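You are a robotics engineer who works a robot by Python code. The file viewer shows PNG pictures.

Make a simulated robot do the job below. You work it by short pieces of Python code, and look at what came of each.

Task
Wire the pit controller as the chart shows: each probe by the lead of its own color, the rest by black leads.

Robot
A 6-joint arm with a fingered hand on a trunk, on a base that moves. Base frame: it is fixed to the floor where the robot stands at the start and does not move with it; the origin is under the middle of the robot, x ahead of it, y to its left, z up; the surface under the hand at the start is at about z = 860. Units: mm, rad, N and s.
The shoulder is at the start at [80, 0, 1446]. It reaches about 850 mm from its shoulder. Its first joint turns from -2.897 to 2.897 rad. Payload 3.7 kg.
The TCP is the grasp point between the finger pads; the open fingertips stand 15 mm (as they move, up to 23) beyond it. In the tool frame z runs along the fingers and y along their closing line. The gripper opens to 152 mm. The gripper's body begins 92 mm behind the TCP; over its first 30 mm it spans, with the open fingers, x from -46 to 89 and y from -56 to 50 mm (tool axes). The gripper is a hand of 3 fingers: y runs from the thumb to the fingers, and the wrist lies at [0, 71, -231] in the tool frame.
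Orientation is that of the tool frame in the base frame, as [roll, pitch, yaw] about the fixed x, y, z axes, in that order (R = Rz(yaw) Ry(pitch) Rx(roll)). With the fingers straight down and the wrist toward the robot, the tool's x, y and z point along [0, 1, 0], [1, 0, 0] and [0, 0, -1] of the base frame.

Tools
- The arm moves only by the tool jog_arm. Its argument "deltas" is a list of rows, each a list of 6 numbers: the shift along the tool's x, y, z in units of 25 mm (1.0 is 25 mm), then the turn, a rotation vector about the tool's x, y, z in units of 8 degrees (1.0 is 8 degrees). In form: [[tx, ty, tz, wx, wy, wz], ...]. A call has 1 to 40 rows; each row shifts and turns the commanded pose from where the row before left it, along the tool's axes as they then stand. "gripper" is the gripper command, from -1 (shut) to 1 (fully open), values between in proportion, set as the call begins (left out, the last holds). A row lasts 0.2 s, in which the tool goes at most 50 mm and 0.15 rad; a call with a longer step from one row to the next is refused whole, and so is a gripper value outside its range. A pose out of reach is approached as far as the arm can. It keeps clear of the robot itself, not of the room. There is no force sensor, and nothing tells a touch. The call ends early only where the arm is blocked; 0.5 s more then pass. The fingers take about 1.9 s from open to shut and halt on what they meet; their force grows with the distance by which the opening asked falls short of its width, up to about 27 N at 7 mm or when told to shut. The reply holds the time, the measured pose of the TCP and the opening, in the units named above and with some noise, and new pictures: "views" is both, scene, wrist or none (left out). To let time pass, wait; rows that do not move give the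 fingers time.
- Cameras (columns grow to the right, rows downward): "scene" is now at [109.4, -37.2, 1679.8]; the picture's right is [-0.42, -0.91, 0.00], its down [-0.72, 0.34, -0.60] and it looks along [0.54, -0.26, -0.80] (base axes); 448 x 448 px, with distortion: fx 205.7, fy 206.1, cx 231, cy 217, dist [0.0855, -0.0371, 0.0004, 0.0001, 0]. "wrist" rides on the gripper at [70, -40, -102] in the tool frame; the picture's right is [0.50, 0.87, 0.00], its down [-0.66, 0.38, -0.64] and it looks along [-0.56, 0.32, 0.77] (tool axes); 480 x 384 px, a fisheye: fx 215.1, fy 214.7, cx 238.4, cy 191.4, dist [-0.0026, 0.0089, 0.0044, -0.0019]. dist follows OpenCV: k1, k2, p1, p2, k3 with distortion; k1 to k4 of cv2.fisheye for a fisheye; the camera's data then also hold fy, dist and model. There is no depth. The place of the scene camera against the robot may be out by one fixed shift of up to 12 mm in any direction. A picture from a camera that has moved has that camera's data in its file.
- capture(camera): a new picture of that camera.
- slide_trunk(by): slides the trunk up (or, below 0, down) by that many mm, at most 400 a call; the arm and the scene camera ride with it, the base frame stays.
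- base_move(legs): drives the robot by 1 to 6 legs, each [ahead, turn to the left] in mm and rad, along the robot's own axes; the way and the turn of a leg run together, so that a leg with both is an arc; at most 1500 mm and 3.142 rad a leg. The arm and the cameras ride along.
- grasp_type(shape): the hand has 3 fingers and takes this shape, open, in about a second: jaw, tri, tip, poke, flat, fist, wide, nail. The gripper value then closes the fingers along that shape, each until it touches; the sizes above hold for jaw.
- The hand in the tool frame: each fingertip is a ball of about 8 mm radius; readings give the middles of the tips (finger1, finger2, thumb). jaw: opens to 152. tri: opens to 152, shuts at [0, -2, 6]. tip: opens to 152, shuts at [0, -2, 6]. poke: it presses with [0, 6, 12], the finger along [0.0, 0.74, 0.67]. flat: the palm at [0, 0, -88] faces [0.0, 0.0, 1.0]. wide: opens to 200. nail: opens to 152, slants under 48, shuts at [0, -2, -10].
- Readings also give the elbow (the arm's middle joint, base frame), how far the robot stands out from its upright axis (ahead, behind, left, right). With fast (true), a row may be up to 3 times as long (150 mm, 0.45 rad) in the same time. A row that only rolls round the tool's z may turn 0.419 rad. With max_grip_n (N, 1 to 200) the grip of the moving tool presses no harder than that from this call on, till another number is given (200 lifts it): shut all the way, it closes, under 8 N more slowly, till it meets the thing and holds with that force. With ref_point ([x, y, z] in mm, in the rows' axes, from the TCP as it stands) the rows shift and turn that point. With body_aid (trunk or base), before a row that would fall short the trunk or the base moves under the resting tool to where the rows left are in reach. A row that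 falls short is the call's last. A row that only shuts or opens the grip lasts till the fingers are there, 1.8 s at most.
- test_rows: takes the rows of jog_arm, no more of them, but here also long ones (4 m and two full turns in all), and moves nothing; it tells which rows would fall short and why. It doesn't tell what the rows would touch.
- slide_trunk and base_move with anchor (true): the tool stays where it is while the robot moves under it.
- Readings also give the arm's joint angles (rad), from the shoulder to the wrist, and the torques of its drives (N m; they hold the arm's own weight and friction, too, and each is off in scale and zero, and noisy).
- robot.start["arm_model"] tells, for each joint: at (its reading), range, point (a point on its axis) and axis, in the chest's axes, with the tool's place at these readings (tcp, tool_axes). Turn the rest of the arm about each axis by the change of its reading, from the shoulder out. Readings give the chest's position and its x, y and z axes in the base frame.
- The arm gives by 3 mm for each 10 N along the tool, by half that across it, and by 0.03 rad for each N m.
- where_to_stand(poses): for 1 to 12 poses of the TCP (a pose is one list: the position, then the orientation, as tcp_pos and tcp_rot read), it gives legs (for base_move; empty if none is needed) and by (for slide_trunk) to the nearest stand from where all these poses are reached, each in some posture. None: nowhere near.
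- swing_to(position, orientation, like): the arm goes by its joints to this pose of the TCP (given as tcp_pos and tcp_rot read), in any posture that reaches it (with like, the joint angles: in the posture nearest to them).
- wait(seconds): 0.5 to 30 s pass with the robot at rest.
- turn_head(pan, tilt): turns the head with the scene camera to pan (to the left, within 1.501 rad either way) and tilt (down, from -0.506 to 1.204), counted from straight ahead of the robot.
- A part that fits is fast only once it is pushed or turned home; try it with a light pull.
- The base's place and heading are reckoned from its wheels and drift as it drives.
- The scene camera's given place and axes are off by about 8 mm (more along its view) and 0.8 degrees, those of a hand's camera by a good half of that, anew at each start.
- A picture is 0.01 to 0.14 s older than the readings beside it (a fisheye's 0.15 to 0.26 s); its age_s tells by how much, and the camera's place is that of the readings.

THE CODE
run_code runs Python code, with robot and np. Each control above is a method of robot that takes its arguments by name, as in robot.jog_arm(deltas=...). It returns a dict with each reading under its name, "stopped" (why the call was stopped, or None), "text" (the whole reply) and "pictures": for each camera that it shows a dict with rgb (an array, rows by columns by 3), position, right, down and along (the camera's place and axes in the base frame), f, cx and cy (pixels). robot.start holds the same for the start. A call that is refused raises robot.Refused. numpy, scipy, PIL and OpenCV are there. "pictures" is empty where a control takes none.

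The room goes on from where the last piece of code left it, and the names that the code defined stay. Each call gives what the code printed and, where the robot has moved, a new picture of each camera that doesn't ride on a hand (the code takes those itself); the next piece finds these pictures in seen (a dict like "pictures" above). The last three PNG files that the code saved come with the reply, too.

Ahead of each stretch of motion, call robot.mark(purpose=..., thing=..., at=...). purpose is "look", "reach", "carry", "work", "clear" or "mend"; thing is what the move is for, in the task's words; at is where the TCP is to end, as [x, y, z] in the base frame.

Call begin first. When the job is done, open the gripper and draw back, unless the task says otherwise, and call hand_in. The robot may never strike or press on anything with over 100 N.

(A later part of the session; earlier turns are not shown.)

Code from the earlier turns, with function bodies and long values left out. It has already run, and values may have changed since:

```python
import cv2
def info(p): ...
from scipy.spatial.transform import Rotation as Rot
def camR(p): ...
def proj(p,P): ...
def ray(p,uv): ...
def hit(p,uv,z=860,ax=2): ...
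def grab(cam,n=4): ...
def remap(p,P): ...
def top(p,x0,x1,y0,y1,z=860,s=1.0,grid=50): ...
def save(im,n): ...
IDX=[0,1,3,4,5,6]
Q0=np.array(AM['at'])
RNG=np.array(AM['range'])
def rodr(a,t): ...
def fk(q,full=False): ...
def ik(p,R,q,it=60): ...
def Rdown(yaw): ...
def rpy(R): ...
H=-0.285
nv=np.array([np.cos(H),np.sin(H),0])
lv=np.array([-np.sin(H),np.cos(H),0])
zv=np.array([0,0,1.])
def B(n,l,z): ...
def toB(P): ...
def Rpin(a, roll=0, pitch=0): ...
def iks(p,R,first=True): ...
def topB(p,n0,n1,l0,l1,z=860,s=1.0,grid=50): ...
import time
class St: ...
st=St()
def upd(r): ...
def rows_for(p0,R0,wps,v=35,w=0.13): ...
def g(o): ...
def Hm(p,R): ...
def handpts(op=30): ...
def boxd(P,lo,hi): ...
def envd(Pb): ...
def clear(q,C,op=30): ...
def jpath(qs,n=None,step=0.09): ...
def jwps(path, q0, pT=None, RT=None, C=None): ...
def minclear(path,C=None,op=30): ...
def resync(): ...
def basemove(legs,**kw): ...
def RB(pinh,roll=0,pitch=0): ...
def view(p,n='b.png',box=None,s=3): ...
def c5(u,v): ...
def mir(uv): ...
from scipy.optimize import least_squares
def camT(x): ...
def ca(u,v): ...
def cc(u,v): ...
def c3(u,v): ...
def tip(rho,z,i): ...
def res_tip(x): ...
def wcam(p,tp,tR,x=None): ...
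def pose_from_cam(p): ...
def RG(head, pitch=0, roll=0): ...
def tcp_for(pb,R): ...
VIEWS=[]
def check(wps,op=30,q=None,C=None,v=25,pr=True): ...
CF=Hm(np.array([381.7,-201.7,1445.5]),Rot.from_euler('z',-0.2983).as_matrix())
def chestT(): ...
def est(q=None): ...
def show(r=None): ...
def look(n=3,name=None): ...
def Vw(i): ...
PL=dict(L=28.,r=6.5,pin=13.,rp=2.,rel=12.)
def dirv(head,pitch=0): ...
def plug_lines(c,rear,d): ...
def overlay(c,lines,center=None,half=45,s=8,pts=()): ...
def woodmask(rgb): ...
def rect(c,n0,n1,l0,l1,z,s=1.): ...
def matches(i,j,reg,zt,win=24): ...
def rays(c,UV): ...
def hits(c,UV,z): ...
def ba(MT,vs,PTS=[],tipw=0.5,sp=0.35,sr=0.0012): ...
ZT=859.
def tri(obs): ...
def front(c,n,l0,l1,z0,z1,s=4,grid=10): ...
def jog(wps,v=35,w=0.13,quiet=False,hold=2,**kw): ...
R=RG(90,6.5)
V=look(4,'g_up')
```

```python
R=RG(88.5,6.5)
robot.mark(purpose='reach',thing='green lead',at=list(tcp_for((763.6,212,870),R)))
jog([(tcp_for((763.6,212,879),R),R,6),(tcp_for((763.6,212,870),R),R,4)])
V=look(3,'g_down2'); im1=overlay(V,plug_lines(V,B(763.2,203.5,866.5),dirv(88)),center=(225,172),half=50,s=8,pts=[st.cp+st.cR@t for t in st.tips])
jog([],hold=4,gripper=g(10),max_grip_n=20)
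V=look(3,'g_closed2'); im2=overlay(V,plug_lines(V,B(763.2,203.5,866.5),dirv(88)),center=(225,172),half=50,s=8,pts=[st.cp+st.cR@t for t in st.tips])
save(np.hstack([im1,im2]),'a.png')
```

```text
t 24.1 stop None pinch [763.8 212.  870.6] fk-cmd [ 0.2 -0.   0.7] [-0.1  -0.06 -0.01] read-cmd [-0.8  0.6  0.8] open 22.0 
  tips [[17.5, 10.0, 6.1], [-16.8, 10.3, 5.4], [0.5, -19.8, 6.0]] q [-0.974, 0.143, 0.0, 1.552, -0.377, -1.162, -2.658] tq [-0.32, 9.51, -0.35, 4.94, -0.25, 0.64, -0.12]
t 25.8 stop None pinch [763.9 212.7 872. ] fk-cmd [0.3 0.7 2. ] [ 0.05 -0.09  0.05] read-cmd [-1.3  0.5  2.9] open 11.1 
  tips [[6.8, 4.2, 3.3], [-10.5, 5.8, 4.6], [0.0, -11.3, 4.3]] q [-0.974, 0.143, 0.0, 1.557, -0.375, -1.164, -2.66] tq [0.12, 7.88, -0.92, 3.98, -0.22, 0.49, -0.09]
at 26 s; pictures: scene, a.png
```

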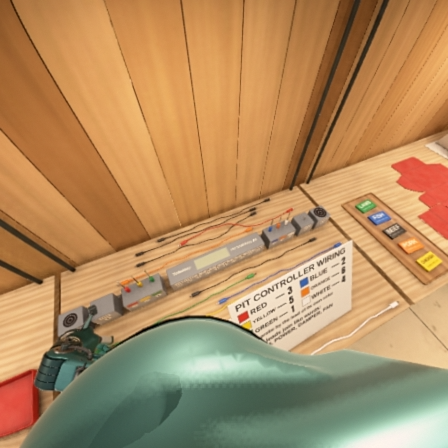

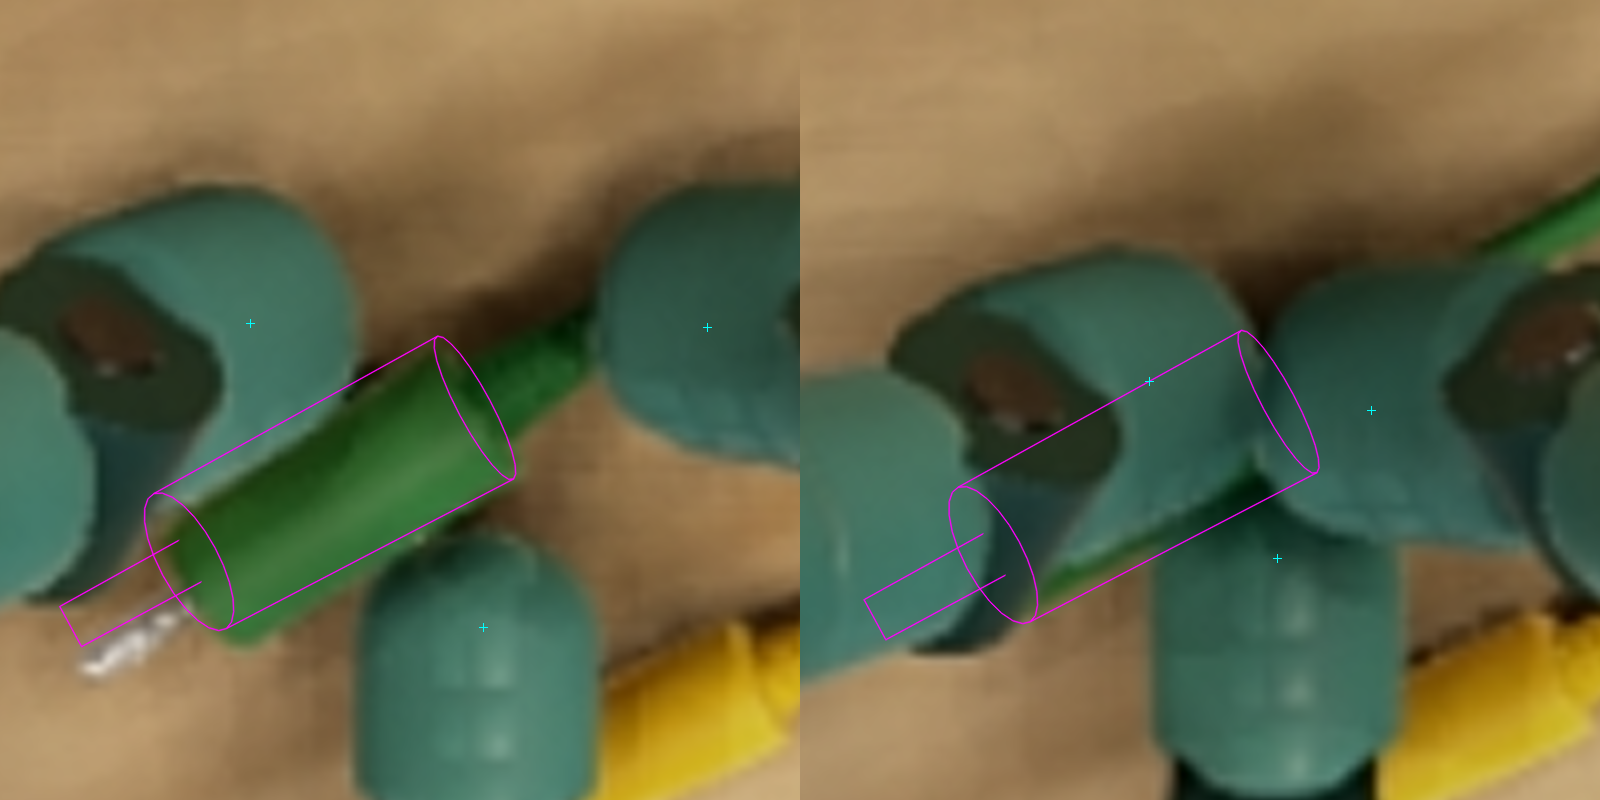

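```python
R=RG(88.5,15)
robot.mark(purpose='mend',thing='green lead',at=list(tcp_for((763.6,209,880),R)))
jog([(st.cp+[0,0,5],st.cR,5)],hold=0,quiet=True)
jog([(tcp_for((762,209,880),R),R,5)],gripper=g(24),hold=3,w=0.08)
V=look(4,'g_up2')
save(overlay(V,plug_lines(V,B(763.2,203.5,866),dirv(88)),center=(225,172),half=60,s=8,pts=[st.cp+st.cR@t for t in st.tips]),'a.png')
def finger_reach(alpha,rho=15,h=36,delta=1.5):
    # how far ahead of the pinch the panel must stay
    best=0
    pts=np.array([(rho,5.8),(rho+13.5,-12),(rho+31,-41)]); a=np.radians(alpha)
    for i in range(2):
        for t in np.linspace(0,1,40):
            r_,z_=pts[i]*(1-t)+pts[i+1]*t; f=(r_-rho)*0.5; u=5.8-z_
            F=f*np.cos(a)+u*np.sin(a); U=-f*np.sin(a)+u*np.cos(a)+delta; rad=8.3
            dz=U-(h-3)
            if dz<=0: best=max(best,F+rad)
            elif dz<rad+3: best=max(best,F+np.sqrt((rad+3)**2-dz**2)-3)
    return best
print([(a,round(finger_reach(a),1)) for a in(0,5,10,15,20,25,30)])
```

```text
t 27.7 stop None pinch [762.1 208.2 880.9] fk-cmd [ 0.2 -0.8  0.9] [ 0.05  0.21 -0.08] read-cmd [-1.5 -0.3 -0.3] open 23.4 
  tips [[17.4, 9.8, 6.2], [-18.0, 9.9, 6.4], [0.2, -20.0, 6.3]] q [-1.021, 0.223, 0.0, 1.482, -0.449, -1.302, -2.679] tq [0.09, 9.63, -0.8, 4.86, -0.33, 0.5, -0.07]
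[(0, np.float64(19.7)), (5, np.float64(23.2)), (10, np.float64(27.0)), (15, np.float64(31.4)), (20, np.float64(36.3)), (25, np.float64(41.2)), (30, np.float64(45.1))]
at 28 s; pictures: scene, a.png
```

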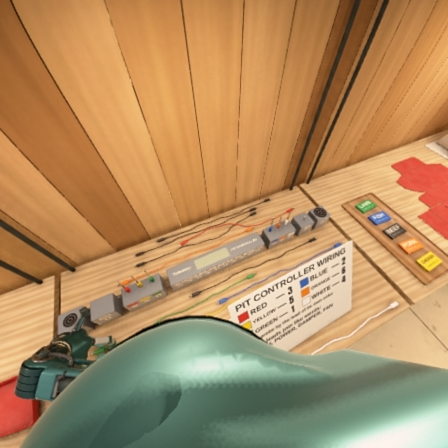

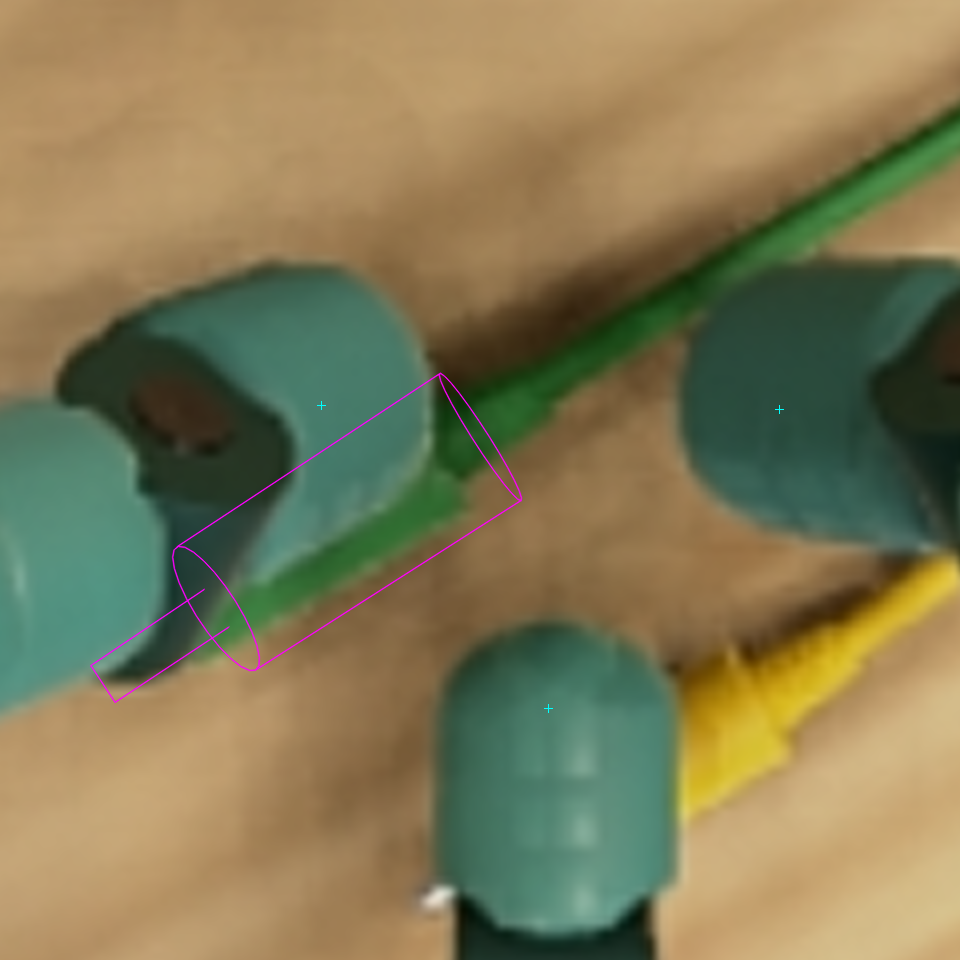

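```python
from scipy.spatial import ConvexHull
def circ_(ctr,d,r,n=20):
    a=np.cross(d,[0.013,0.021,1.]); a/=np.linalg.norm(a); b=np.cross(d,a); th=np.linspace(0,2*np.pi,n,endpoint=False)[:,None]
    return ctr+r*(np.cos(th)*a+np.sin(th)*b)
def sdhull(uv,pix):
    eq=ConvexHull(uv).equations; return (pix@eq[:,:2].T+eq[:,2]).max(1)
def classes(rgb,col):
    f=rgb.astype(np.float32)+2; r,g_,b=f[...,0],f[...,1],f[...,2]; s=r+g_+b; R_,G_,B_=r/s,g_/s,b/s
    lin=lambda x,a,b_:np.clip((x-a)/(b_-a),0,1)
    teal=(G_-R_>0.04)&(b>0.72*g_)&(b<1.22*g_)
    if col=='green': p=lin(G_-R_,-0.10,0.20); teal=(G_-R_>0.0)&(b>0.70*g_)
    elif col=='yellow': p=lin(B_,0.20,0.10)
    elif col=='red': p=lin(R_-G_,0.14,0.40)
    elif col=='orange': p=lin(R_-B_,0.27,0.47)
    elif col=='blue': p=lin(B_-R_,-0.18,0.25)
    elif col=='white': p=lin(R_-B_,0.17,0.07)
    elif col=='black': p=lin(s,330,170)
    ign=cv2.dilate(cv2.morphologyEx(teal.astype(np.uint8),cv2.MORPH_OPEN,np.ones((2,2),np.uint8)),np.ones((3,3),np.uint8))>0
    return p,ign
def plug_sd(c,rear,d,pix):
    L,r=PL['L'],PL['r']
    a=sdhull(proj(c,np.vstack([circ_(rear,d,r),circ_(rear+d*L,d,r)])),pix)
    b=sdhull(proj(c,np.vstack([circ_(rear,d,3.6),circ_(rear-d*11,d,2.7)])),pix)
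    return np.minimum(a,b)
def fit_flat(cs,col,n,l,head,z=None,free_z=False,show_=True):
    z=ZT+6.5 if z is None else z; x=np.array([n,l,head,z],float)
    if isinstance(cs,dict): cs=[cs]
    cl=[classes(c['rgb'],col) for c in cs]; yy,xx=np.mgrid[:384,:480]
    for band,soft in((7,1.5),(4,0.8),(3,0.5)):
        dat=[]
        for c,(p,ign) in zip(cs,cl):
            rear=B(x[0],x[1],x[3]); d=dirv(x[2]); u=proj(c,rear+d*12); m=(np.hypot(xx-u[0],yy-u[1])<60)&~ign; pix=np.c_[xx[m],yy[m]].astype(float); pv=p[m]
            sd=plug_sd(c,rear,d,pix)
            k=(np.abs(sd)<band)&(sdhull(proj(c,np.vstack([circ_(rear-d*11,d,7),circ_(rear-d*30,d,9)])),pix)>0)&(sdhull(proj(c,np.vstack([circ_(rear+d*31,d,3),circ_(rear+d*43,d,3)])),pix)>0)
            dat.append((c,pix[k],pv[k]))
        def f(y):
            y=np.r_[y,x[3]] if len(y)==3 else y
            return np.concatenate([1/(1+np.exp(np.clip(plug_sd(c,B(y[0],y[1],y[3]),dirv(y[2]),pix)/soft,-30,30)))-pv for c,pix,pv in dat])
        k=4 if free_z else 3
        s=least_squares(lambda dy:f(x[:k]+dy-1),np.ones(k),diff_step=0.02,loss='soft_l1',f_scale=0.3); x[:k]+=s.x-1
    print('plug',col,'rear n,l',x[:2].round(1),'head %.1f'%x[2],'z %.1f'%x[3],'rms %.2f'%np.sqrt(np.mean(s.fun**2)))
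    if show_: save(np.hstack([overlay(c,plug_lines(c,B(x[0],x[1],x[3]),dirv(x[2])),half=40,s=7) for c in cs]),'fit.png')
    return x
ZT=859.5
x=fit_flat([Vw(0),Vw(1),Vw(3),V],'yellow',722,197.5,89,free_z=True); 
import shutil; shutil.copy('fit.png','a.png')
x=fit_flat(V,'green',765,208,88)
```

```text
plug yellow rear n,l [721.8 196.6] head 90.5 z 864.7 rms 0.27
plug green rear n,l [764.8 206.8] head 83.8 z 866.0 rms 0.19
at 28 s; pictures: fit.png
```

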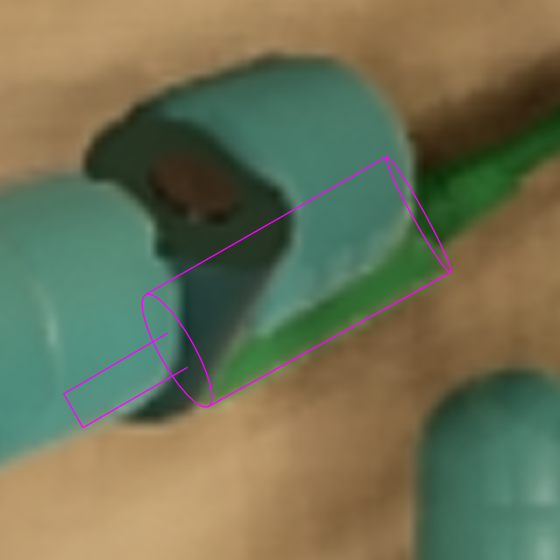

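```python
ZT=858.3
R=RG(85,14)
rear=B(764.3,207.3,ZT+6.5); d=dirv(85)
pb=toB(rear+d*6.5)
robot.mark(purpose='reach',thing='green lead',at=list(tcp_for((pb[0],pb[1],866),R)))
jog([(tcp_for((pb[0],pb[1],877),R),R,6),(tcp_for((pb[0],pb[1],865.3),R),R,4)])
V=look(3,'g_down3'); im1=overlay(V,plug_lines(V,rear,d),center=(225,172),half=50,s=9,pts=[st.cp+st.cR@t for t in st.tips])
save(im1,'a.png')
```

```text
t 29.5 stop None pinch [766.8 214.4 869.5] fk-cmd [1.8 0.6 4.2] [ 0.29 -0.42  0.02] read-cmd [ 1.8 -0.   4.3] open 24.2 
  tips [[17.4, 9.8, 6.2], [-16.8, 9.8, 6.4], [0.0, -19.0, 5.7]] q [-1.021, 0.241, 0.0, 1.412, -0.48, -1.26, -2.588] tq [0.08, 6.57, -0.78, 2.45, 0.35, 0.25, 0.02]
at 30 s; pictures: scene, a.png
```

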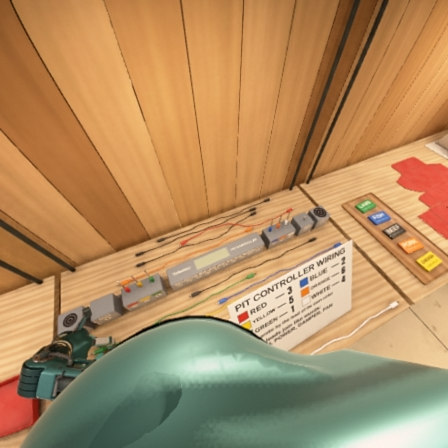

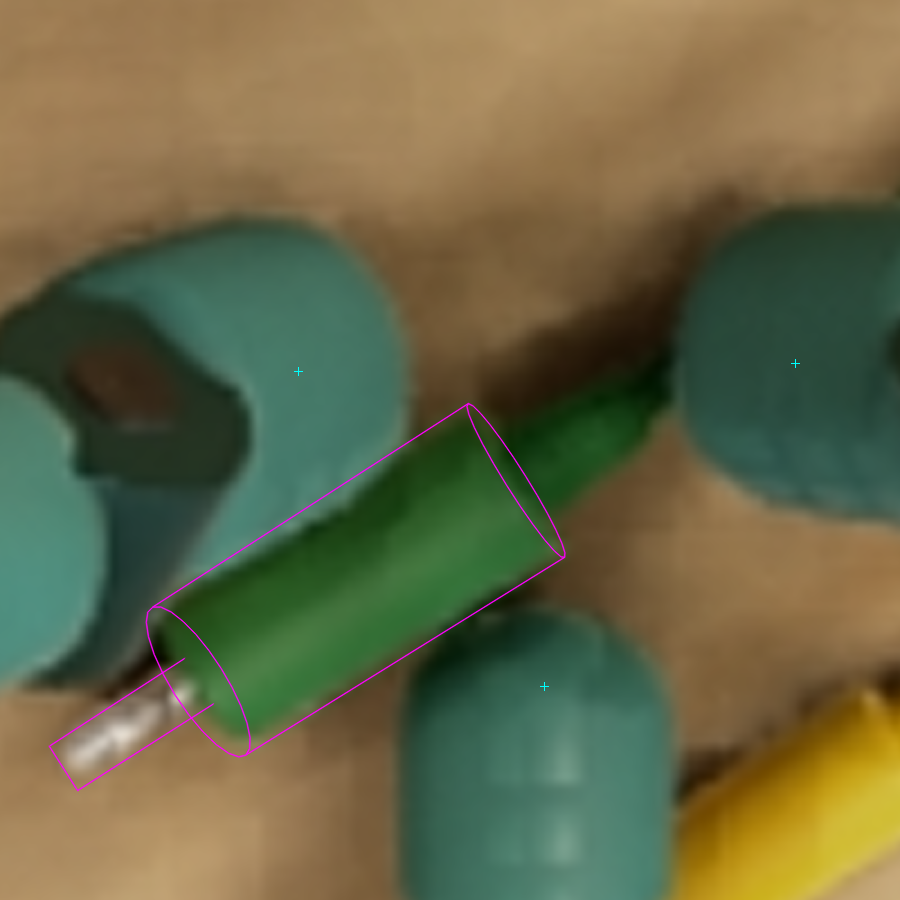

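```python
ZT=860.
jog([(st.cp+[0,0,3.0],st.cR,4)],hold=1)
jog([],hold=4,gripper=g(11),max_grip_n=10)
V=look(3,'g_closed3'); im1=overlay(V,plug_lines(V,rear,d),center=(225,172),half=50,s=9,pts=[VIEWS[-1]['tp']+st.cR@t for t in st.tips])
save(im1,'a.png'); print(np.linalg.norm(st.tips[1]-st.tips[2]))
```

```text
t 30.2 stop None pinch [765.7 214.1 871.3] fk-cmd [0.8 0.3 3. ] [ 0.1  -0.33 -0.06] read-cmd [ 1.7 -0.4  3.1] open 21.9 
  tips [[17.4, 9.8, 6.2], [-17.2, 10.0, 7.2], [-0.5, -19.4, 6.5]] q [-1.023, 0.241, 0.0, 1.419, -0.48, -1.271, -2.59] tq [-0.2, 8.74, -0.55, 3.23, -0.01, 0.35, -0.06]
t 31.5 stop None pinch [764.9 213.7 869.8] fk-cmd [ 0.  -0.1  1.5] [ 0.   -0.14 -0.  ] read-cmd [-0.  -1.4  2.7] open 12.2 
  tips [[9.1, 5.8, 3.6], [-10.6, 6.6, 5.6], [0.1, -13.6, 6.2]] q [-1.023, 0.241, 0.0, 1.414, -0.478, -1.269, -2.59] tq [-0.35, 8.86, -0.81, 3.9, -0.07, 0.41, -0.05]
22.866788143506295
at 32 s; pictures: scene, a.png
```

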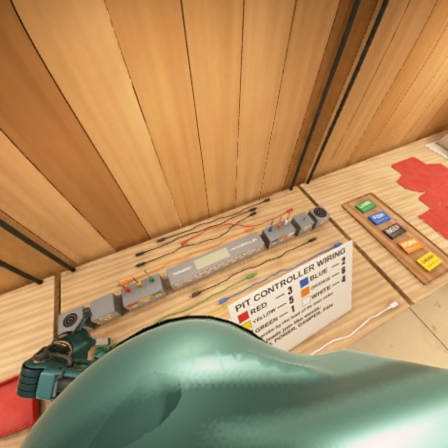

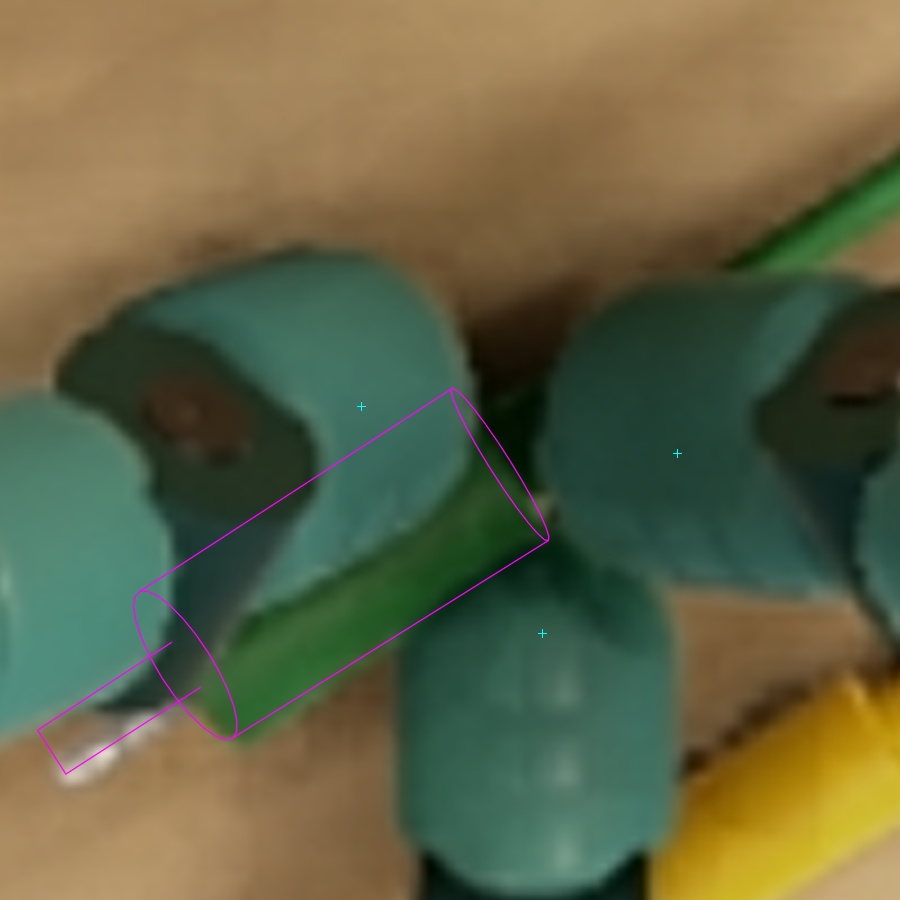

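```python
robot.mark(purpose='carry',thing='green lead',at=list(st.cp+[0,0,17]))
jog([(st.cp+[0,0,17.0],st.cR,5)],hold=2)
V=look(3,'g_lift'); im1=overlay(V,plug_lines(V,rear+[0,0,15.5],d),center=(225,172),half=50,s=9,pts=[VIEWS[-1]['tp']+st.cR@t for t in st.tips])
save(im1,'a.png'); print(np.linalg.norm(st.tips[1]-st.tips[2]))
```

```text
t 32.9 stop None pinch [764.9 214.  886.4] fk-cmd [0.  0.2 1.1] [ 0.03 -0.09  0.01] read-cmd [ 1.2 -0.5  0.7] open 12.3 
  tips [[11.0, 6.7, 6.4], [-12.1, 6.9, 5.8], [0.1, -13.6, 6.2]] q [-1.023, 0.241, 0.0, 1.477, -0.469, -1.325, -2.62] tq [-0.6, 10.48, -0.64, 4.7, -0.4, 0.43, -0.09]
23.858960580880296
at 33 s; pictures: scene, a.png
```

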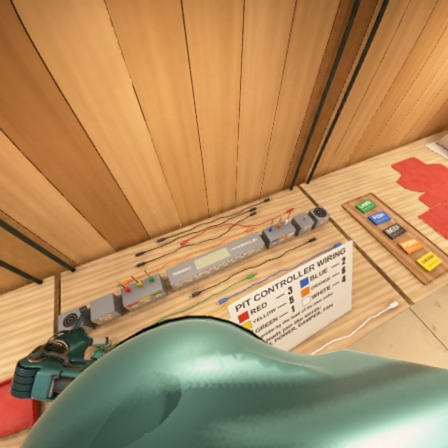

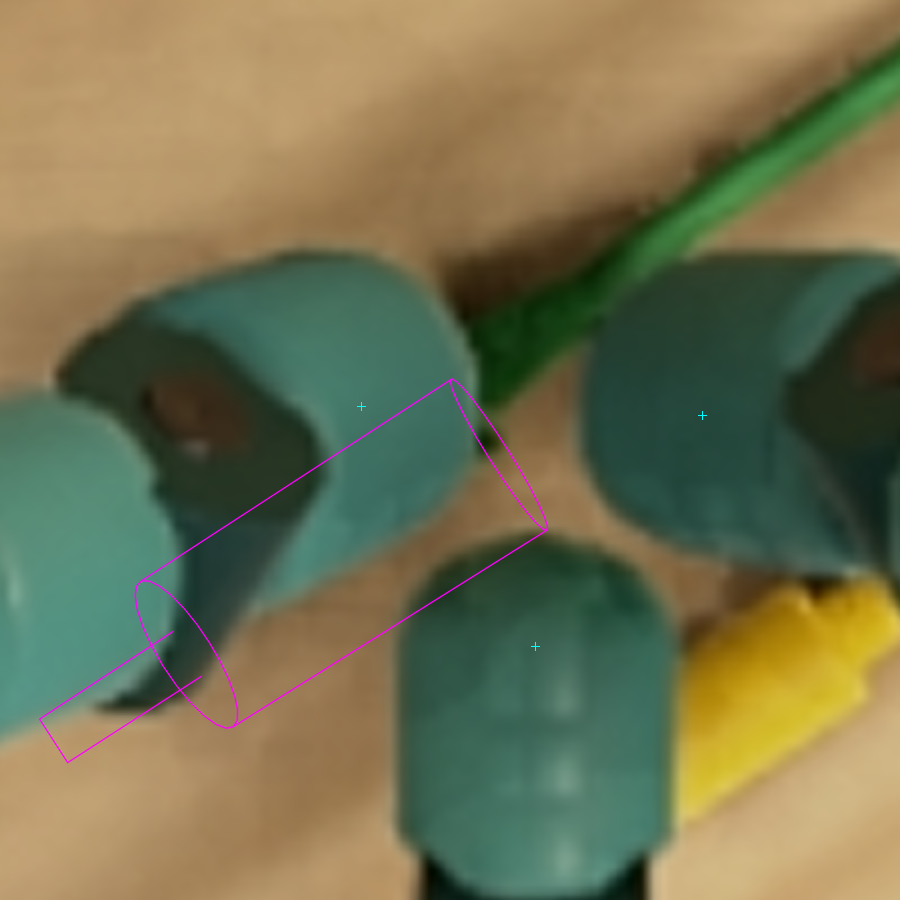

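```python
ZT=858.5
FAZ={'f1':30,'f2':150,'th':270}
def grip_frame(var,beta,rho=13.):
    # returns pinch point and (fwd,left,up) axes in the tool for the pencil grip
    az=np.radians(FAZ[var]); r3=np.array([np.cos(az),np.sin(az),0]); z=np.array([0,0,1.]); b=np.radians(beta)
    d=np.cos(b)*r3+np.sin(b)*z; up=np.sin(b)*r3-np.cos(b)*z
    return -r3*rho/2+5.8*z,np.array([d,np.cross(up,d),up]).T
def pose_for(pb,head,var,beta,roll=0,pitch=0):
    pn,G=grip_frame(var,beta)
    R=Rot.from_euler('z',np.radians(head)+H).as_matrix()@Rot.from_euler('y',-np.radians(pitch)).as_matrix()@Rot.from_euler('x',np.radians(roll)).as_matrix()@G.T
    return B(*pb)-R@pn,R
def handpts(op=20):
    P=[(70,-40,-104,20),(50,-28,-118,10),(0,0,-115,48),(0,0,-140,46),(0,15,-165,42),(0,45,-200,42),(0,71,-231,48)]
    rho=op/2+8
    for az in(30,150,270):
        c,s_=np.cos(np.radians(az)),np.sin(np.radians(az))
        for r_,z_,w in((rho,5.8,8),(rho+6.5,-3,8.5),(rho+13,-12,9),(rho*0.7+27,-27,9),(rho*0.4+42,-41,11),(rho*0.2+42,-65,11),(42,-88,14)): P.append((r_*c,r_*s_,z_,w))
    return np.array(P,float)
CH=dict(l0=-183,l1=-605,nb=503,nt=651,zt=1126)
def envd(Pb):
    out={}
    out['table']=boxd(Pb,(427,-2000,800),(1110,2000,858.5))
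    out['wall']=1108-Pb[:,0]
    out['boxes']=boxd(Pb,(840,-780,858),(906,308,929))
    out['probeL']=boxd(Pb,(882,3,929),(894,97,1031)); out['probeR']=boxd(Pb,(882,-572,929),(894,-478,1031))
    a=np.array([CH['nb'],858.]);b=np.array([CH['nt'],CH['zt']]); Q=Pb[:,[0,2]]; t=np.clip((Q-a)@(b-a)/((b-a)@(b-a)),0,1)
    d2=np.linalg.norm(Q-a-t[:,None]*(b-a),axis=1); dl=np.maximum(np.maximum(Pb[:,1]-CH['l0'],CH['l1']-Pb[:,1]),0)
    out['chart']=np.hypot(d2,dl)-2
    return out
def clear(q,C,op=20):
    T,pts,axs=fk(q,True); T=C@T; pts=pts@C[:3,:3].T+C[:3,3]
    hp=handpts(op); P=hp[:,:3]@T[:3,:3].T+T[:3,3]; rad=hp[:,3]
    ts=np.linspace(0,1,10)[:,None]
    P=np.vstack([P,pts[1]+ts*(pts[2]-pts[1]),pts[2]+ts*(pts[4]-pts[2])]); rad=np.r_[rad,[58]*10,[48]*10]
    return {k:round(float((v-rad).min())) for k,v in envd(toB(P)).items()}
# closed-form IK (spherical wrist), polished numerically
WT=np.array([0,70.7,-230.55]); T_,p_,a_=fk(Q0,True); SH=p_[1]
L1=np.linalg.norm(p_[2]-p_[1]); L2=np.linalg.norm(p_[4]-p_[2]); 
def _ang(v): return np.arctan2(v[2],np.hypot(v[0],v[1]))
A1=_ang(p_[2]-p_[1]); A2=_ang(p_[4]-p_[2]); AZ0=np.arctan2(p_[4][1],p_[4][0]-SH[0]); print(L1,L2,np.degrees([A1,A2,AZ0]))
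def ik_all(p,R,marg=0.03):
    w=p+R@WT-SH; r=np.hypot(w[0],w[1]); D=np.hypot(r,w[2]); out=[]
    if D>L1+L2-0.5 or D<abs(L1-L2): return out
    el=np.arccos((D*D-L1*L1-L2*L2)/(2*L1*L2)); ph=np.arctan2(w[2],r)
    for sg in(1,-1):
        a1=ph+sg*np.arctan2(L2*np.sin(el),L1+L2*np.cos(el)); a2=a1-sg*el
        q=Q0.copy(); q[0]=Q0[0]-(np.arctan2(w[1],w[0])-AZ0); q[1]=Q0[1]+SG1*(a1-A1); q[3]=Q0[3]+SG1*((a2-a1)-(A2-A1))
        if not(RNG[0,0]<q[0]<RNG[0,1] and RNG[1,0]+marg<q[1]<RNG[1,1]-marg and RNG[3,0]+marg<q[3]<RNG[3,1]-marg): continue
        q[4:]=0; T,pts,axs=fk(q,True); u=axs[3]; v=axs[4]; M=np.array([u,v,np.cross(u,v)]).T
        D_=M.T@R@T[:3,:3].T@M; s6=np.sign(axs[5]@u)
        e=Rot.from_matrix(D_).as_euler('XYX')
        for ee in(e,np.array([e[0]+np.pi,-e[1],e[2]+np.pi])):
            qq=q.copy(); qq[4:]=(np.array([ee[0],ee[1],ee[2]*s6])+np.pi)%(2*np.pi)-np.pi
            if np.all((qq>=RNG[:,0]+marg)[IDX]) and np.all((qq<=RNG[:,1]-marg)[IDX]): out.append(qq)
    return out
qq=Q0.copy(); qq[1]+=0.1; SG1=np.sign(_ang(fk(qq,True)[1][2]-SH)-A1); print(SG1)
T=fk(st.q); print(st.q,[o.round(3) for o in ik_all(T[:3,3],T[:3,:3])])
print(fk(np.r_[st.q[:4],0,0,0],True)[2].round(3)); pp=fk(st.q,True)[1]; print(toB(pp@CF[:3,:3].T+CF[:3,3]).round())
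```

```text
343.1766600455223 264.0297142368639 [-34.03989341 -22.32634178  -4.74203865]
1.0
[-1.023  0.241  0.     1.477 -0.469 -1.325 -2.62 ] [array([-1.023,  0.241,  0.   ,  1.477, -0.469, -1.325, -2.62 ])]
[[ 0.     0.    -1.   ]
 [ 0.854 -0.521  0.   ]
 [ 0.854 -0.521 -0.   ]
 [ 0.515  0.844  0.147]
 [ 0.854 -0.521  0.   ]
 [ 0.515  0.844  0.147]]
[[ 503.  -87. 1544.]
 [ 503.  -87. 1446.]
 [ 564.   11. 1122.]
 [ 611.   85. 1100.]
 [ 705.  234. 1126.]
 [ 744.  239. 1069.]]
at 33 s; pictures: none, as the robot has not moved
```

```python
def Cst(n,l,hd=0,z=1445.5): return Hm(B(n,l,z),Rot.from_euler('z',H+np.radians(hd)).as_matrix())
def sols(p,R,C,marg=0.05):
    T=np.linalg.inv(C)@Hm(p,R); return ik_all(T[:3,3],T[:3,:3],marg)
for var in('f1','f2','th'):
  for beta in(45,):
    for nm,pb,hd in(('pick',(765,213,866),85),('GREEN',(818,8,893),0),('GREENpre',(800,8,893),0),('j1',(818,-142,893),0)):
        for roll in((0,) if nm=='pick' else(-30,0,30)):
            p,R=pose_for(pb,hd,var,beta,roll)
            print(var,beta,nm,roll,[(q.round(2).tolist(),{k:v for k,v in clear(q,CF).items() if v<25}) for q in sols(p,R,CF)])
```

```text
f1 45 pick 0 [([-0.48, 0.16, 0.0, 1.34, 0.62, -1.83, -0.14], {'table': -2})]
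f1 45 GREEN -30 [([-0.68, -0.21, 0.0, 1.88, -0.12, -1.35, 1.4], {'table': 17, 'boxes': -3})]
f1 45 GREEN 0 [([-0.2, -0.34, 0.0, 1.96, 0.55, -1.18, 0.9], {'boxes': -3})]
f1 45 GREEN 30 [([0.29, -0.3, 0.0, 1.71, 1.18, -1.47, 0.43], {'table': 17, 'boxes': -3, 'chart': 9})]
f1 45 GREENpre -30 [([-0.74, -0.25, 0.0, 1.91, -0.14, -1.35, 1.45], {'table': 17, 'boxes': 15})]
f1 45 GREENpre 0 [([-0.22, -0.4, 0.0, 2.0, 0.55, -1.16, 0.91], {'boxes': 15})]
f1 45 GREENpre 30 [([0.32, -0.35, 0.0, 1.74, 1.18, -1.49, 0.4], {'table': 17, 'boxes': 15, 'chart': 6})]
f1 45 j1 -30 [([0.04, -0.35, 0.0, 1.98, 0.12, -1.32, 0.65], {'table': 17, 'boxes': -3})]
f1 45 j1 0 [([0.57, -0.25, 0.0, 1.89, 0.7, -1.67, 0.29], {'boxes': -3, 'chart': -38})]
f1 45 j1 30 []
f2 45 pick 0 [([-0.74, -0.12, 0.0, 1.68, -0.25, -0.9, -1.47], {'table': -2})]
f2 45 GREEN -30 []
f2 45 GREEN 0 [([-0.74, -0.18, 0.0, 1.83, -0.69, -1.77, -0.18], {'boxes': -3})]
f2 45 GREEN 30 [([-0.29, -0.33, 0.0, 1.97, -0.18, -1.36, -0.43], {'table': 17, 'boxes': -3})]
f2 45 GREENpre -30 []
f2 45 GREENpre 0 [([-0.79, -0.22, 0.0, 1.87, -0.69, -1.8, -0.14], {'boxes': 15})]
f2 45 GREENpre 30 [([-0.32, -0.39, 0.0, 2.01, -0.19, -1.34, -0.4], {'table': 17, 'boxes': 15})]
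f2 45 j1 -30 [([-0.51, -0.25, 0.0, 1.67, -1.15, -1.65, -0.37], {'table': 17, 'boxes': -3})]
f2 45 j1 0 [([-0.05, -0.35, 0.0, 1.97, -0.63, -1.31, -0.7], {'boxes': -3})]
f2 45 j1 30 [([0.5, -0.28, 0.0, 1.93, 0.07, -1.32, -1.24], {'table': 17, 'boxes': -3, 'chart': -29})]
th 45 pick 0 [([-0.36, -0.04, 0.0, 1.29, 1.63, -1.13, 1.26], {'table': -2})]
th 45 GREEN -30 [([-1.0, -0.26, 0.0, 1.54, -1.66, -1.03, -1.8], {'table': 17, 'boxes': -3})]
th 45 GREEN 0 [([-0.76, -0.41, 0.0, 1.71, 1.41, 0.76, 1.87], {'boxes': -3}), ([-0.76, -0.41, 0.0, 1.71, -1.73, -0.76, -1.27], {'boxes': -3})]
th 45 GREEN 30 [([-0.34, -0.47, 0.0, 1.67, 0.79, 0.4, 2.94], {'table': 17, 'boxes': -3}), ([-0.34, -0.47, 0.0, 1.67, -2.35, -0.4, -0.2], {'table': 17, 'boxes': -3})]
th 45 GREENpre -30 [([-1.09, -0.29, 0.0, 1.56, -1.63, -1.12, -1.8], {'table': 17, 'boxes': 15})]
th 45 GREENpre 0 [([-0.86, -0.44, 0.0, 1.73, 1.43, 0.85, 1.87], {'boxes': 15}), ([-0.86, -0.44, 0.0, 1.73, -1.71, -0.85, -1.27], {'boxes': 15})]
th 45 GREENpre 30 [([-0.4, -0.51, 0.0, 1.69, 0.86, 0.46, 2.89], {'table': 17, 'boxes': 15}), ([-0.4, -0.51, 0.0, 1.69, -2.28, -0.46, -0.25], {'table': 17, 'boxes': 15})]
th 45 j1 -30 [([-0.07, -0.48, 0.0, 1.68, 0.34, 0.32, 2.3], {'table': 17, 'boxes': -3}), ([-0.07, -0.48, 0.0, 1.68, -2.8, -0.32, -0.84], {'table': 17, 'boxes': -3})]
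th 45 j1 0 [([0.48, -0.47, 0.0, 1.74, -1.21, 0.52, -2.03], {'boxes': -3, 'chart': -7}), ([0.48, -0.47, 0.0, 1.74, 1.93, -0.52, 1.12], {'boxes': -3, 'chart': -7})]
th 45 j1 30 [([0.83, -0.35, 0.0, 1.6, -1.41, 0.9, -1.39], {'table': 17, 'boxes': -3, 'chart': -50}), ([0.83, -0.35, 0.0, 1.6, 1.73, -0.9, 1.75], {'table': 17, 'boxes': -3, 'chart': -50})]
at 33 s; pictures: none, as the robot has not moved
```

```python
import itertools
JL=dict(ALARM=270,POWER=179,RED=92,YELLOW=50,GREEN=8,cALARM=-66,cPOWER=-104,j1=-142,j2=-180,j3=-218,j4=-256,j5=-294,j6=-332,cDAMPER=-370,cFAN=-408,BLUE=-482,ORANGE=-524,WHITE=-566,DAMPER=-654,FAN=-742)
def best_for(l,opts,stands):
    best=(-999,)
    for var,beta,roll in opts:
        ps=[pose_for((n,l,893),0,var,beta,roll) for n in(802,818)]
        for sd in stands:
            C=Cst(*sd)
            for q in sols(*ps[0],C):
                q2=[x for x in sols(*ps[1],C) if np.abs(x-q).max()<0.5]
                if not q2: continue
                c=clear(q,C)['chart']
                if c>best[0]: best=(c,var,beta,roll,sd)
    return best
stands=[(n,l,0,z) for n in(100,200,300,380,440) for l in(-60,-170,-280,-390) for z in(1480,1380,1280)]+[(n,l,0,z) for n in(100,200) for l in(100,250,-550,-700,-850) for z in(1480,1380)]
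t0=time.time()
for k in ['ALARM','GREEN','cPOWER','j1','j3','j5','cDAMPER','BLUE','WHITE','DAMPER','FAN']:
    print(k,best_for(JL[k],[(v,45,r) for v in('f1','f2') for r in(-45,0,45)],stands),best_for(JL[k],[('f1',185,180),('f1',175,0)][:0]+[('f1',185,0)],stands))
print(time.time()-t0)
```

```text
ALARM (461, 'f1', 45, -45, (100, 250, 0, 1380)) (-999,)
GREEN (236, 'f1', 45, -45, (100, 100, 0, 1380)) (-999,)
cPOWER (134, 'f2', 45, -45, (100, -60, 0, 1280)) (-999,)
j1 (114, 'f2', 45, -45, (100, -60, 0, 1280)) (-999,)
j3 (81, 'f2', 45, -45, (200, 100, 0, 1380)) (-999,)
j5 (49, 'f2', 45, -45, (200, 100, 0, 1380)) (-999,)
cDAMPER (6, 'f2', 45, -45, (440, -60, 0, 1280)) (-999,)
BLUE (37, 'f1', 45, 45, (200, -850, 0, 1380)) (-999,)
WHITE (79, 'f1', 45, 45, (200, -700, 0, 1380)) (-999,)
DAMPER (127, 'f1', 45, 45, (200, -700, 0, 1380)) (-999,)
FAN (194, 'f1', 45, 45, (200, -700, 0, 1380)) (-999,)
3.609907865524292
at 33 s; pictures: none, as the robot has not moved
```

```python
def pick_q(p,R,C=None,near=None):
    s_=sols(p,R,CF if C is None else C,0.03); near=st.q if near is None else near
    assert s_,'no IK'
    return min(s_,key=lambda q:np.abs(q-near).sum())
def plan_j(poses,op=20,step=0.09):
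    qs=[st.q.copy()]
    for p,R in poses: qs.append(pick_q(p,R,near=qs[-1]))
    path=jpath(qs,step=step); w=jwps(path,st.q,poses[-1][0],poses[-1][1])
    print('rows',len(w),'qend',qs[-1].round(2),minclear(path,op=op)); return w
def pinch_now(var,beta):
    pn,G=grip_frame(var,beta); ep,eR=est(); return toB(ep+eR@pn)
VAR,BETA='f2',45
P1=pose_for((765,205,912),85,VAR,BETA)
mid=pose_for((760,205,925),85,VAR,BETA)
w=plan_j([P1],op=24)
print(np.array([toB(x[0]) for x in w]).round()[::2])
rows,_,_=rows_for(st.cp,st.cR,w,v=45,w=0.145); print(robot.test_rows(deltas=rows)['text'])
```

```text
rows 12 qend [-0.72 -0.15  0.    1.87 -0.2  -1.06 -1.55] {'table': 6, 'wall': 259, 'boxes': 19, 'probeL': 58, 'probeR': 491, 'chart': 92}
[[762. 207. 887.]
 [757. 207. 880.]
 [755. 209. 879.]
 [755. 210. 884.]
 [758. 210. 895.]
 [762. 208. 911.]]
every row is in reach
fingertips at the last pose, as now bent (base frame): [[782.0, -15.0, 913.0], [798.0, -6.0, 927.0], [804.0, -24.0, 912.0]]
at 33 s; pictures: scene
```

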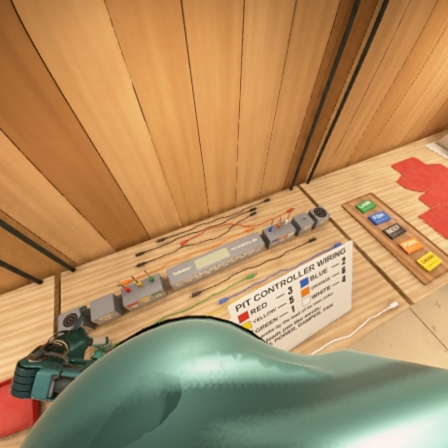

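```python
wps=[P1]; bad,path=check(wps,op=24)
if bad<1e-3:
    robot.mark(purpose='reach',thing='green lead',at=list(P1[0]))
    jog(wps,v=30,w=0.14,gripper=g(24),hold=3)
    V=look(4,'g_pen'); view(V)
    x=fit_flat(V,'green',765,208,85)
```

```text
ik err 0.0000 margins [1.87 1.   0.69 2.42 0.68 0.44] maxstep 0.09 qend [-0.72 -0.15  0.    1.87 -0.2  -1.06 -1.55] {'table': 20, 'wall': 256, 'boxes': 12, 'probeL': 48, 'probeR': 491, 'chart': 92}
t 35.8 stop None pinch [773.1 211.5 920. ] fk-cmd [ 0.2 -0.3  0.5] [ 0.19  0.33 -0.29] read-cmd [0.7 0.6 0.7] open 25.1 
  tips [[17.8, 10.4, 6.0], [-18.3, 9.8, 6.5], [-0.3, -20.5, 5.6]] q [-0.714, -0.148, 0.0, 1.876, -0.197, -1.065, -1.545] tq [-0.37, 5.37, -1.05, 5.5, 0.02, 0.7, 0.05]
plug green rear n,l [765.  210.1] head 86.2 z 865.0 rms 0.15
at 36 s; pictures: scene, b.png, fit.png
```

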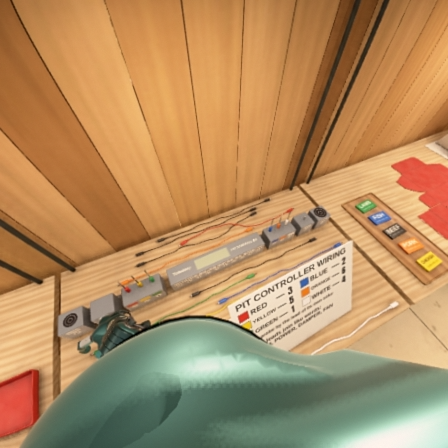

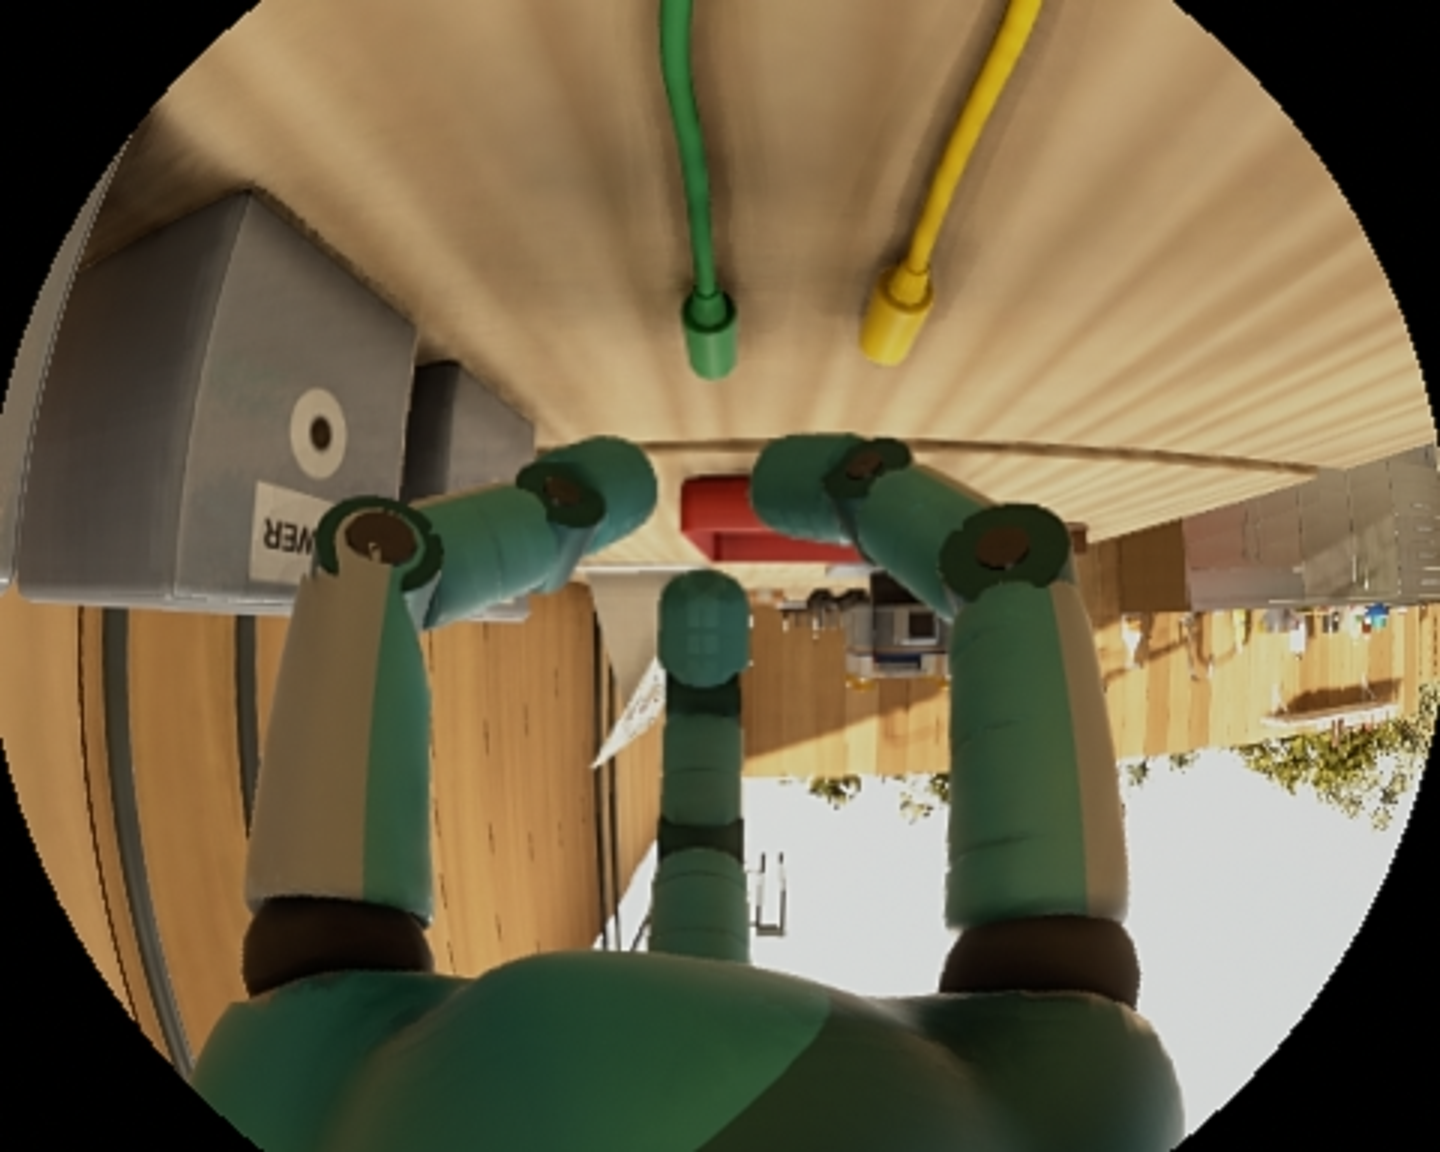

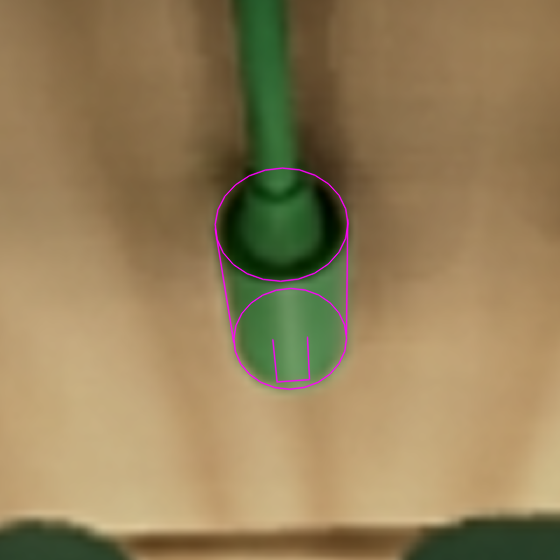

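```python
print([(i,v.get('name')) for i,v in enumerate(VIEWS)])
nm={v.get('name'):i for i,v in enumerate(VIEWS)}
vs=[0,1,3,nm['g_up2'],nm['g_lift'],nm['g_pen']]
MT=[]
for i,j in itertools.combinations(vs,2):
    m=matches(i,j,(440,840,-60,380),858.5,win=20); print(i,j,len(m),end='; '); MT+=m
def ring_center(c,P0,nrm,r=9.5):
    # fit the jack's pale ring and dark hole on the plane through P0
    a=lv; b=zv; s=5; t=np.arange(-14*s,14*s+1)/s
    P=P0+t[None,:,None]*a+t[:,None,None]*b; im=remap(c,P).astype(float).mean(2)
    X,Y=np.meshgrid(t,t)
    def f(x):
        d=np.hypot((X-x[0])/x[2],(Y-x[1])/x[3]); sg=lambda v:1/(1+np.exp(np.clip(v/x[4],-30,30)))
        k=(np.hypot(X,Y)<12.5)&(Y<11)
        A=np.c_[np.ones(k.sum()),X[k],Y[k],sg(d[k]-9.5),sg(d[k]-3.2)]; co=np.linalg.lstsq(A,im[k],rcond=None)[0]; return A@co-im[k]
    s_=least_squares(f,[0.01,0.01,1,1,0.5],bounds=([-6,-6,.7,.7,.1],[6,6,1.3,1.3,2]))
    return P0+s_.x[0]*a+s_.x[1]*b,s_.x,np.sqrt(np.mean(s_.fun**2))
obs=[]
for v,z0 in((0,887),(1,894),(nm['g_pen'],893)):
    P,x_,e=ring_center(Vw(v),B(840,179,z0),nv); print('\n',v,toB(P).round(1),x_.round(2),e); obs.append((v,proj(Vw(v),P),0.3))
s=ba(MT,vs,[dict(P=B(840,179,893),obs=obs)],tipw=0.35); print(s.x[7:7+6*len(vs)].reshape(-1,6).round(4),toB(s.x[-3:]))
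```

```text
[(0, None), (1, None), (2, 'g_pre'), (3, 'g_pre2'), (4, 'g_down'), (5, 'g_closed'), (6, 'g_up'), (7, 'g_down2'), (8, 'g_closed2'), (9, 'g_up2'), (10, 'g_down3'), (11, 'g_closed3'), (12, 'g_lift'), (13, 'g_pen')]
0 1 236; 0 3 170; 0 9 187; 0 12 232; 0 13 89; 1 3 121; 1 9 130; 1 12 175; 1 13 60; 3 9 303; 3 12 259; 3 13 75; 9 12 289; 9 13 75; 12 13 82; 
 0 [840.  180.4 886.7] [ 1.42 -0.34  1.    1.1   1.13] 6.487603479273325

 1 [840. 178. 894.] [-1.03  0.03  0.99  0.97  0.86] 5.24915580443619

 13 [840. 178. 894.] [-1.03  0.97  1.3   0.7   2.  ] 26.114506507990743
cam [ 1.0288  2.5678 -0.0845  0.0029 -0.0063 -0.0054] zt 858.74 sd [0.5996 0.4497 0.7494 0.0018 0.0023 0.0026 0.8578] rms 0.45
[[ 6.734e-01 -4.077e-01 -4.339e-01 -1.500e-03  1.100e-03  3.000e-04]
 [-5.825e-01  1.184e-01 -2.031e-01 -1.100e-03  4.000e-04  4.000e-04]
 [ 1.481e-01 -4.530e-02  3.590e-01  1.500e-03 -1.200e-03 -0.000e+00]
 [-3.152e-01  4.281e-01  4.178e-01  8.000e-04  2.100e-03  6.000e-04]
 [ 4.800e-03 -5.085e-01  3.066e-01 -7.000e-04 -6.000e-04 -3.000e-04]
 [ 8.490e-02  2.738e-01 -5.931e-01  5.500e-03 -2.000e-04 -4.300e-03]] [839.57593712 177.3390305  892.07431637]
at 36 s; pictures: none, as the robot has not moved
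```

```python
def ring_center(c,P0,search=7,pr=False):
    s=4; h=14+search; t=np.arange(-h*s,h*s+1)/s
    im=remap(c,P0+t[None,:,None]*lv+t[:,None,None]*zv).astype(np.float32).mean(2)
    tt=np.arange(-11*s,11*s+1)/s; d=np.hypot(*np.meshgrid(tt,tt)); tm=cv2.GaussianBlur(((d<9.3)*1.-(d<3.2)*2.).astype(np.float32),(0,0),3)
    m=cv2.matchTemplate(im,tm,cv2.TM_CCOEFF_NORMED); j,i=np.unravel_index(m.argmax(),m.shape); P0=P0+t[i+11*s]*lv+t[j+11*s]*zv
    t=np.arange(-13*s,13*s+1)/s; im=remap(c,P0+t[None,:,None]*lv+t[:,None,None]*zv).astype(float).mean(2); X,Y=np.meshgrid(t,t); k=(np.hypot(X,Y)<12)&(Y<11.5)
    def f(x):
        d=np.hypot((X-x[0])/x[2],(Y-x[1])/x[3]); sg=lambda v:1/(1+np.exp(np.clip(v/x[4],-30,30)))
        A=np.c_[np.ones(k.sum()),X[k],Y[k],sg(d[k]-9.3),sg(d[k]-3.2)]; co=np.linalg.lstsq(A,im[k],rcond=None)[0]; return A@co-im[k]
    s_=least_squares(f,[0.01,0.01,1,1,0.5],bounds=([-3,-3,.7,.7,.1],[3,3,1.3,1.3,2]))
    P=P0+s_.x[0]*lv+s_.x[1]*zv
    if pr: print('ring',toB(P).round(1),'ncc %.2f'%m.max(),s_.x[2:].round(2),'rms %.1f'%np.sqrt(np.mean(s_.fun**2)))
    return P,m.max()
save(front(Vw(13),840,130,230,850,940,s=6),'a.png')
obs=[]
for v,z0 in((0,887),(1,894),(13,893)):
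    P,e=ring_center(Vw(v),B(840,179,z0),pr=True); obs.append((v,proj(Vw(v),P),0.3))
PTS=[dict(P=B(840,179,893),obs=obs)]
s=ba(MT,vs,PTS,tipw=0.35); print(s.x[7:7+6*len(vs)].reshape(-1,6).round(4),toB(s.x[-3:]))
```

```text
ring [840.  180.4 886.6] ncc 0.77 [1.03 1.12 1.07] rms 6.6
ring [840. 178. 894.] ncc 0.92 [1.01 0.99 0.88] rms 5.0
ring [840.  178.4 900.1] ncc 0.94 [1.01 1.   0.37] rms 6.3
cam [ 1.0021  2.5491 -0.2267  0.0028 -0.0062 -0.0056] zt 858.9 sd [0.5951 0.4498 0.7495 0.0018 0.0022 0.0026 0.8508] rms 0.45
[[ 7.112e-01 -3.202e-01 -4.530e-01 -1.600e-03  1.100e-03  4.000e-04]
 [-5.616e-01  1.418e-01 -2.011e-01 -1.200e-03  4.000e-04  4.000e-04]
 [ 1.596e-01 -4.890e-02  3.509e-01  1.500e-03 -1.200e-03 -1.000e-04]
 [-3.164e-01  4.015e-01  4.168e-01  9.000e-04  2.100e-03  6.000e-04]
 [ 2.000e-03 -5.331e-01  3.051e-01 -6.000e-04 -6.000e-04 -3.000e-04]
 [ 7.200e-02  2.130e-01 -5.449e-01  5.700e-03 -2.000e-04 -4.600e-03]] [837.71543124 175.26917906 899.19851786]
at 36 s; pictures: a.png
```

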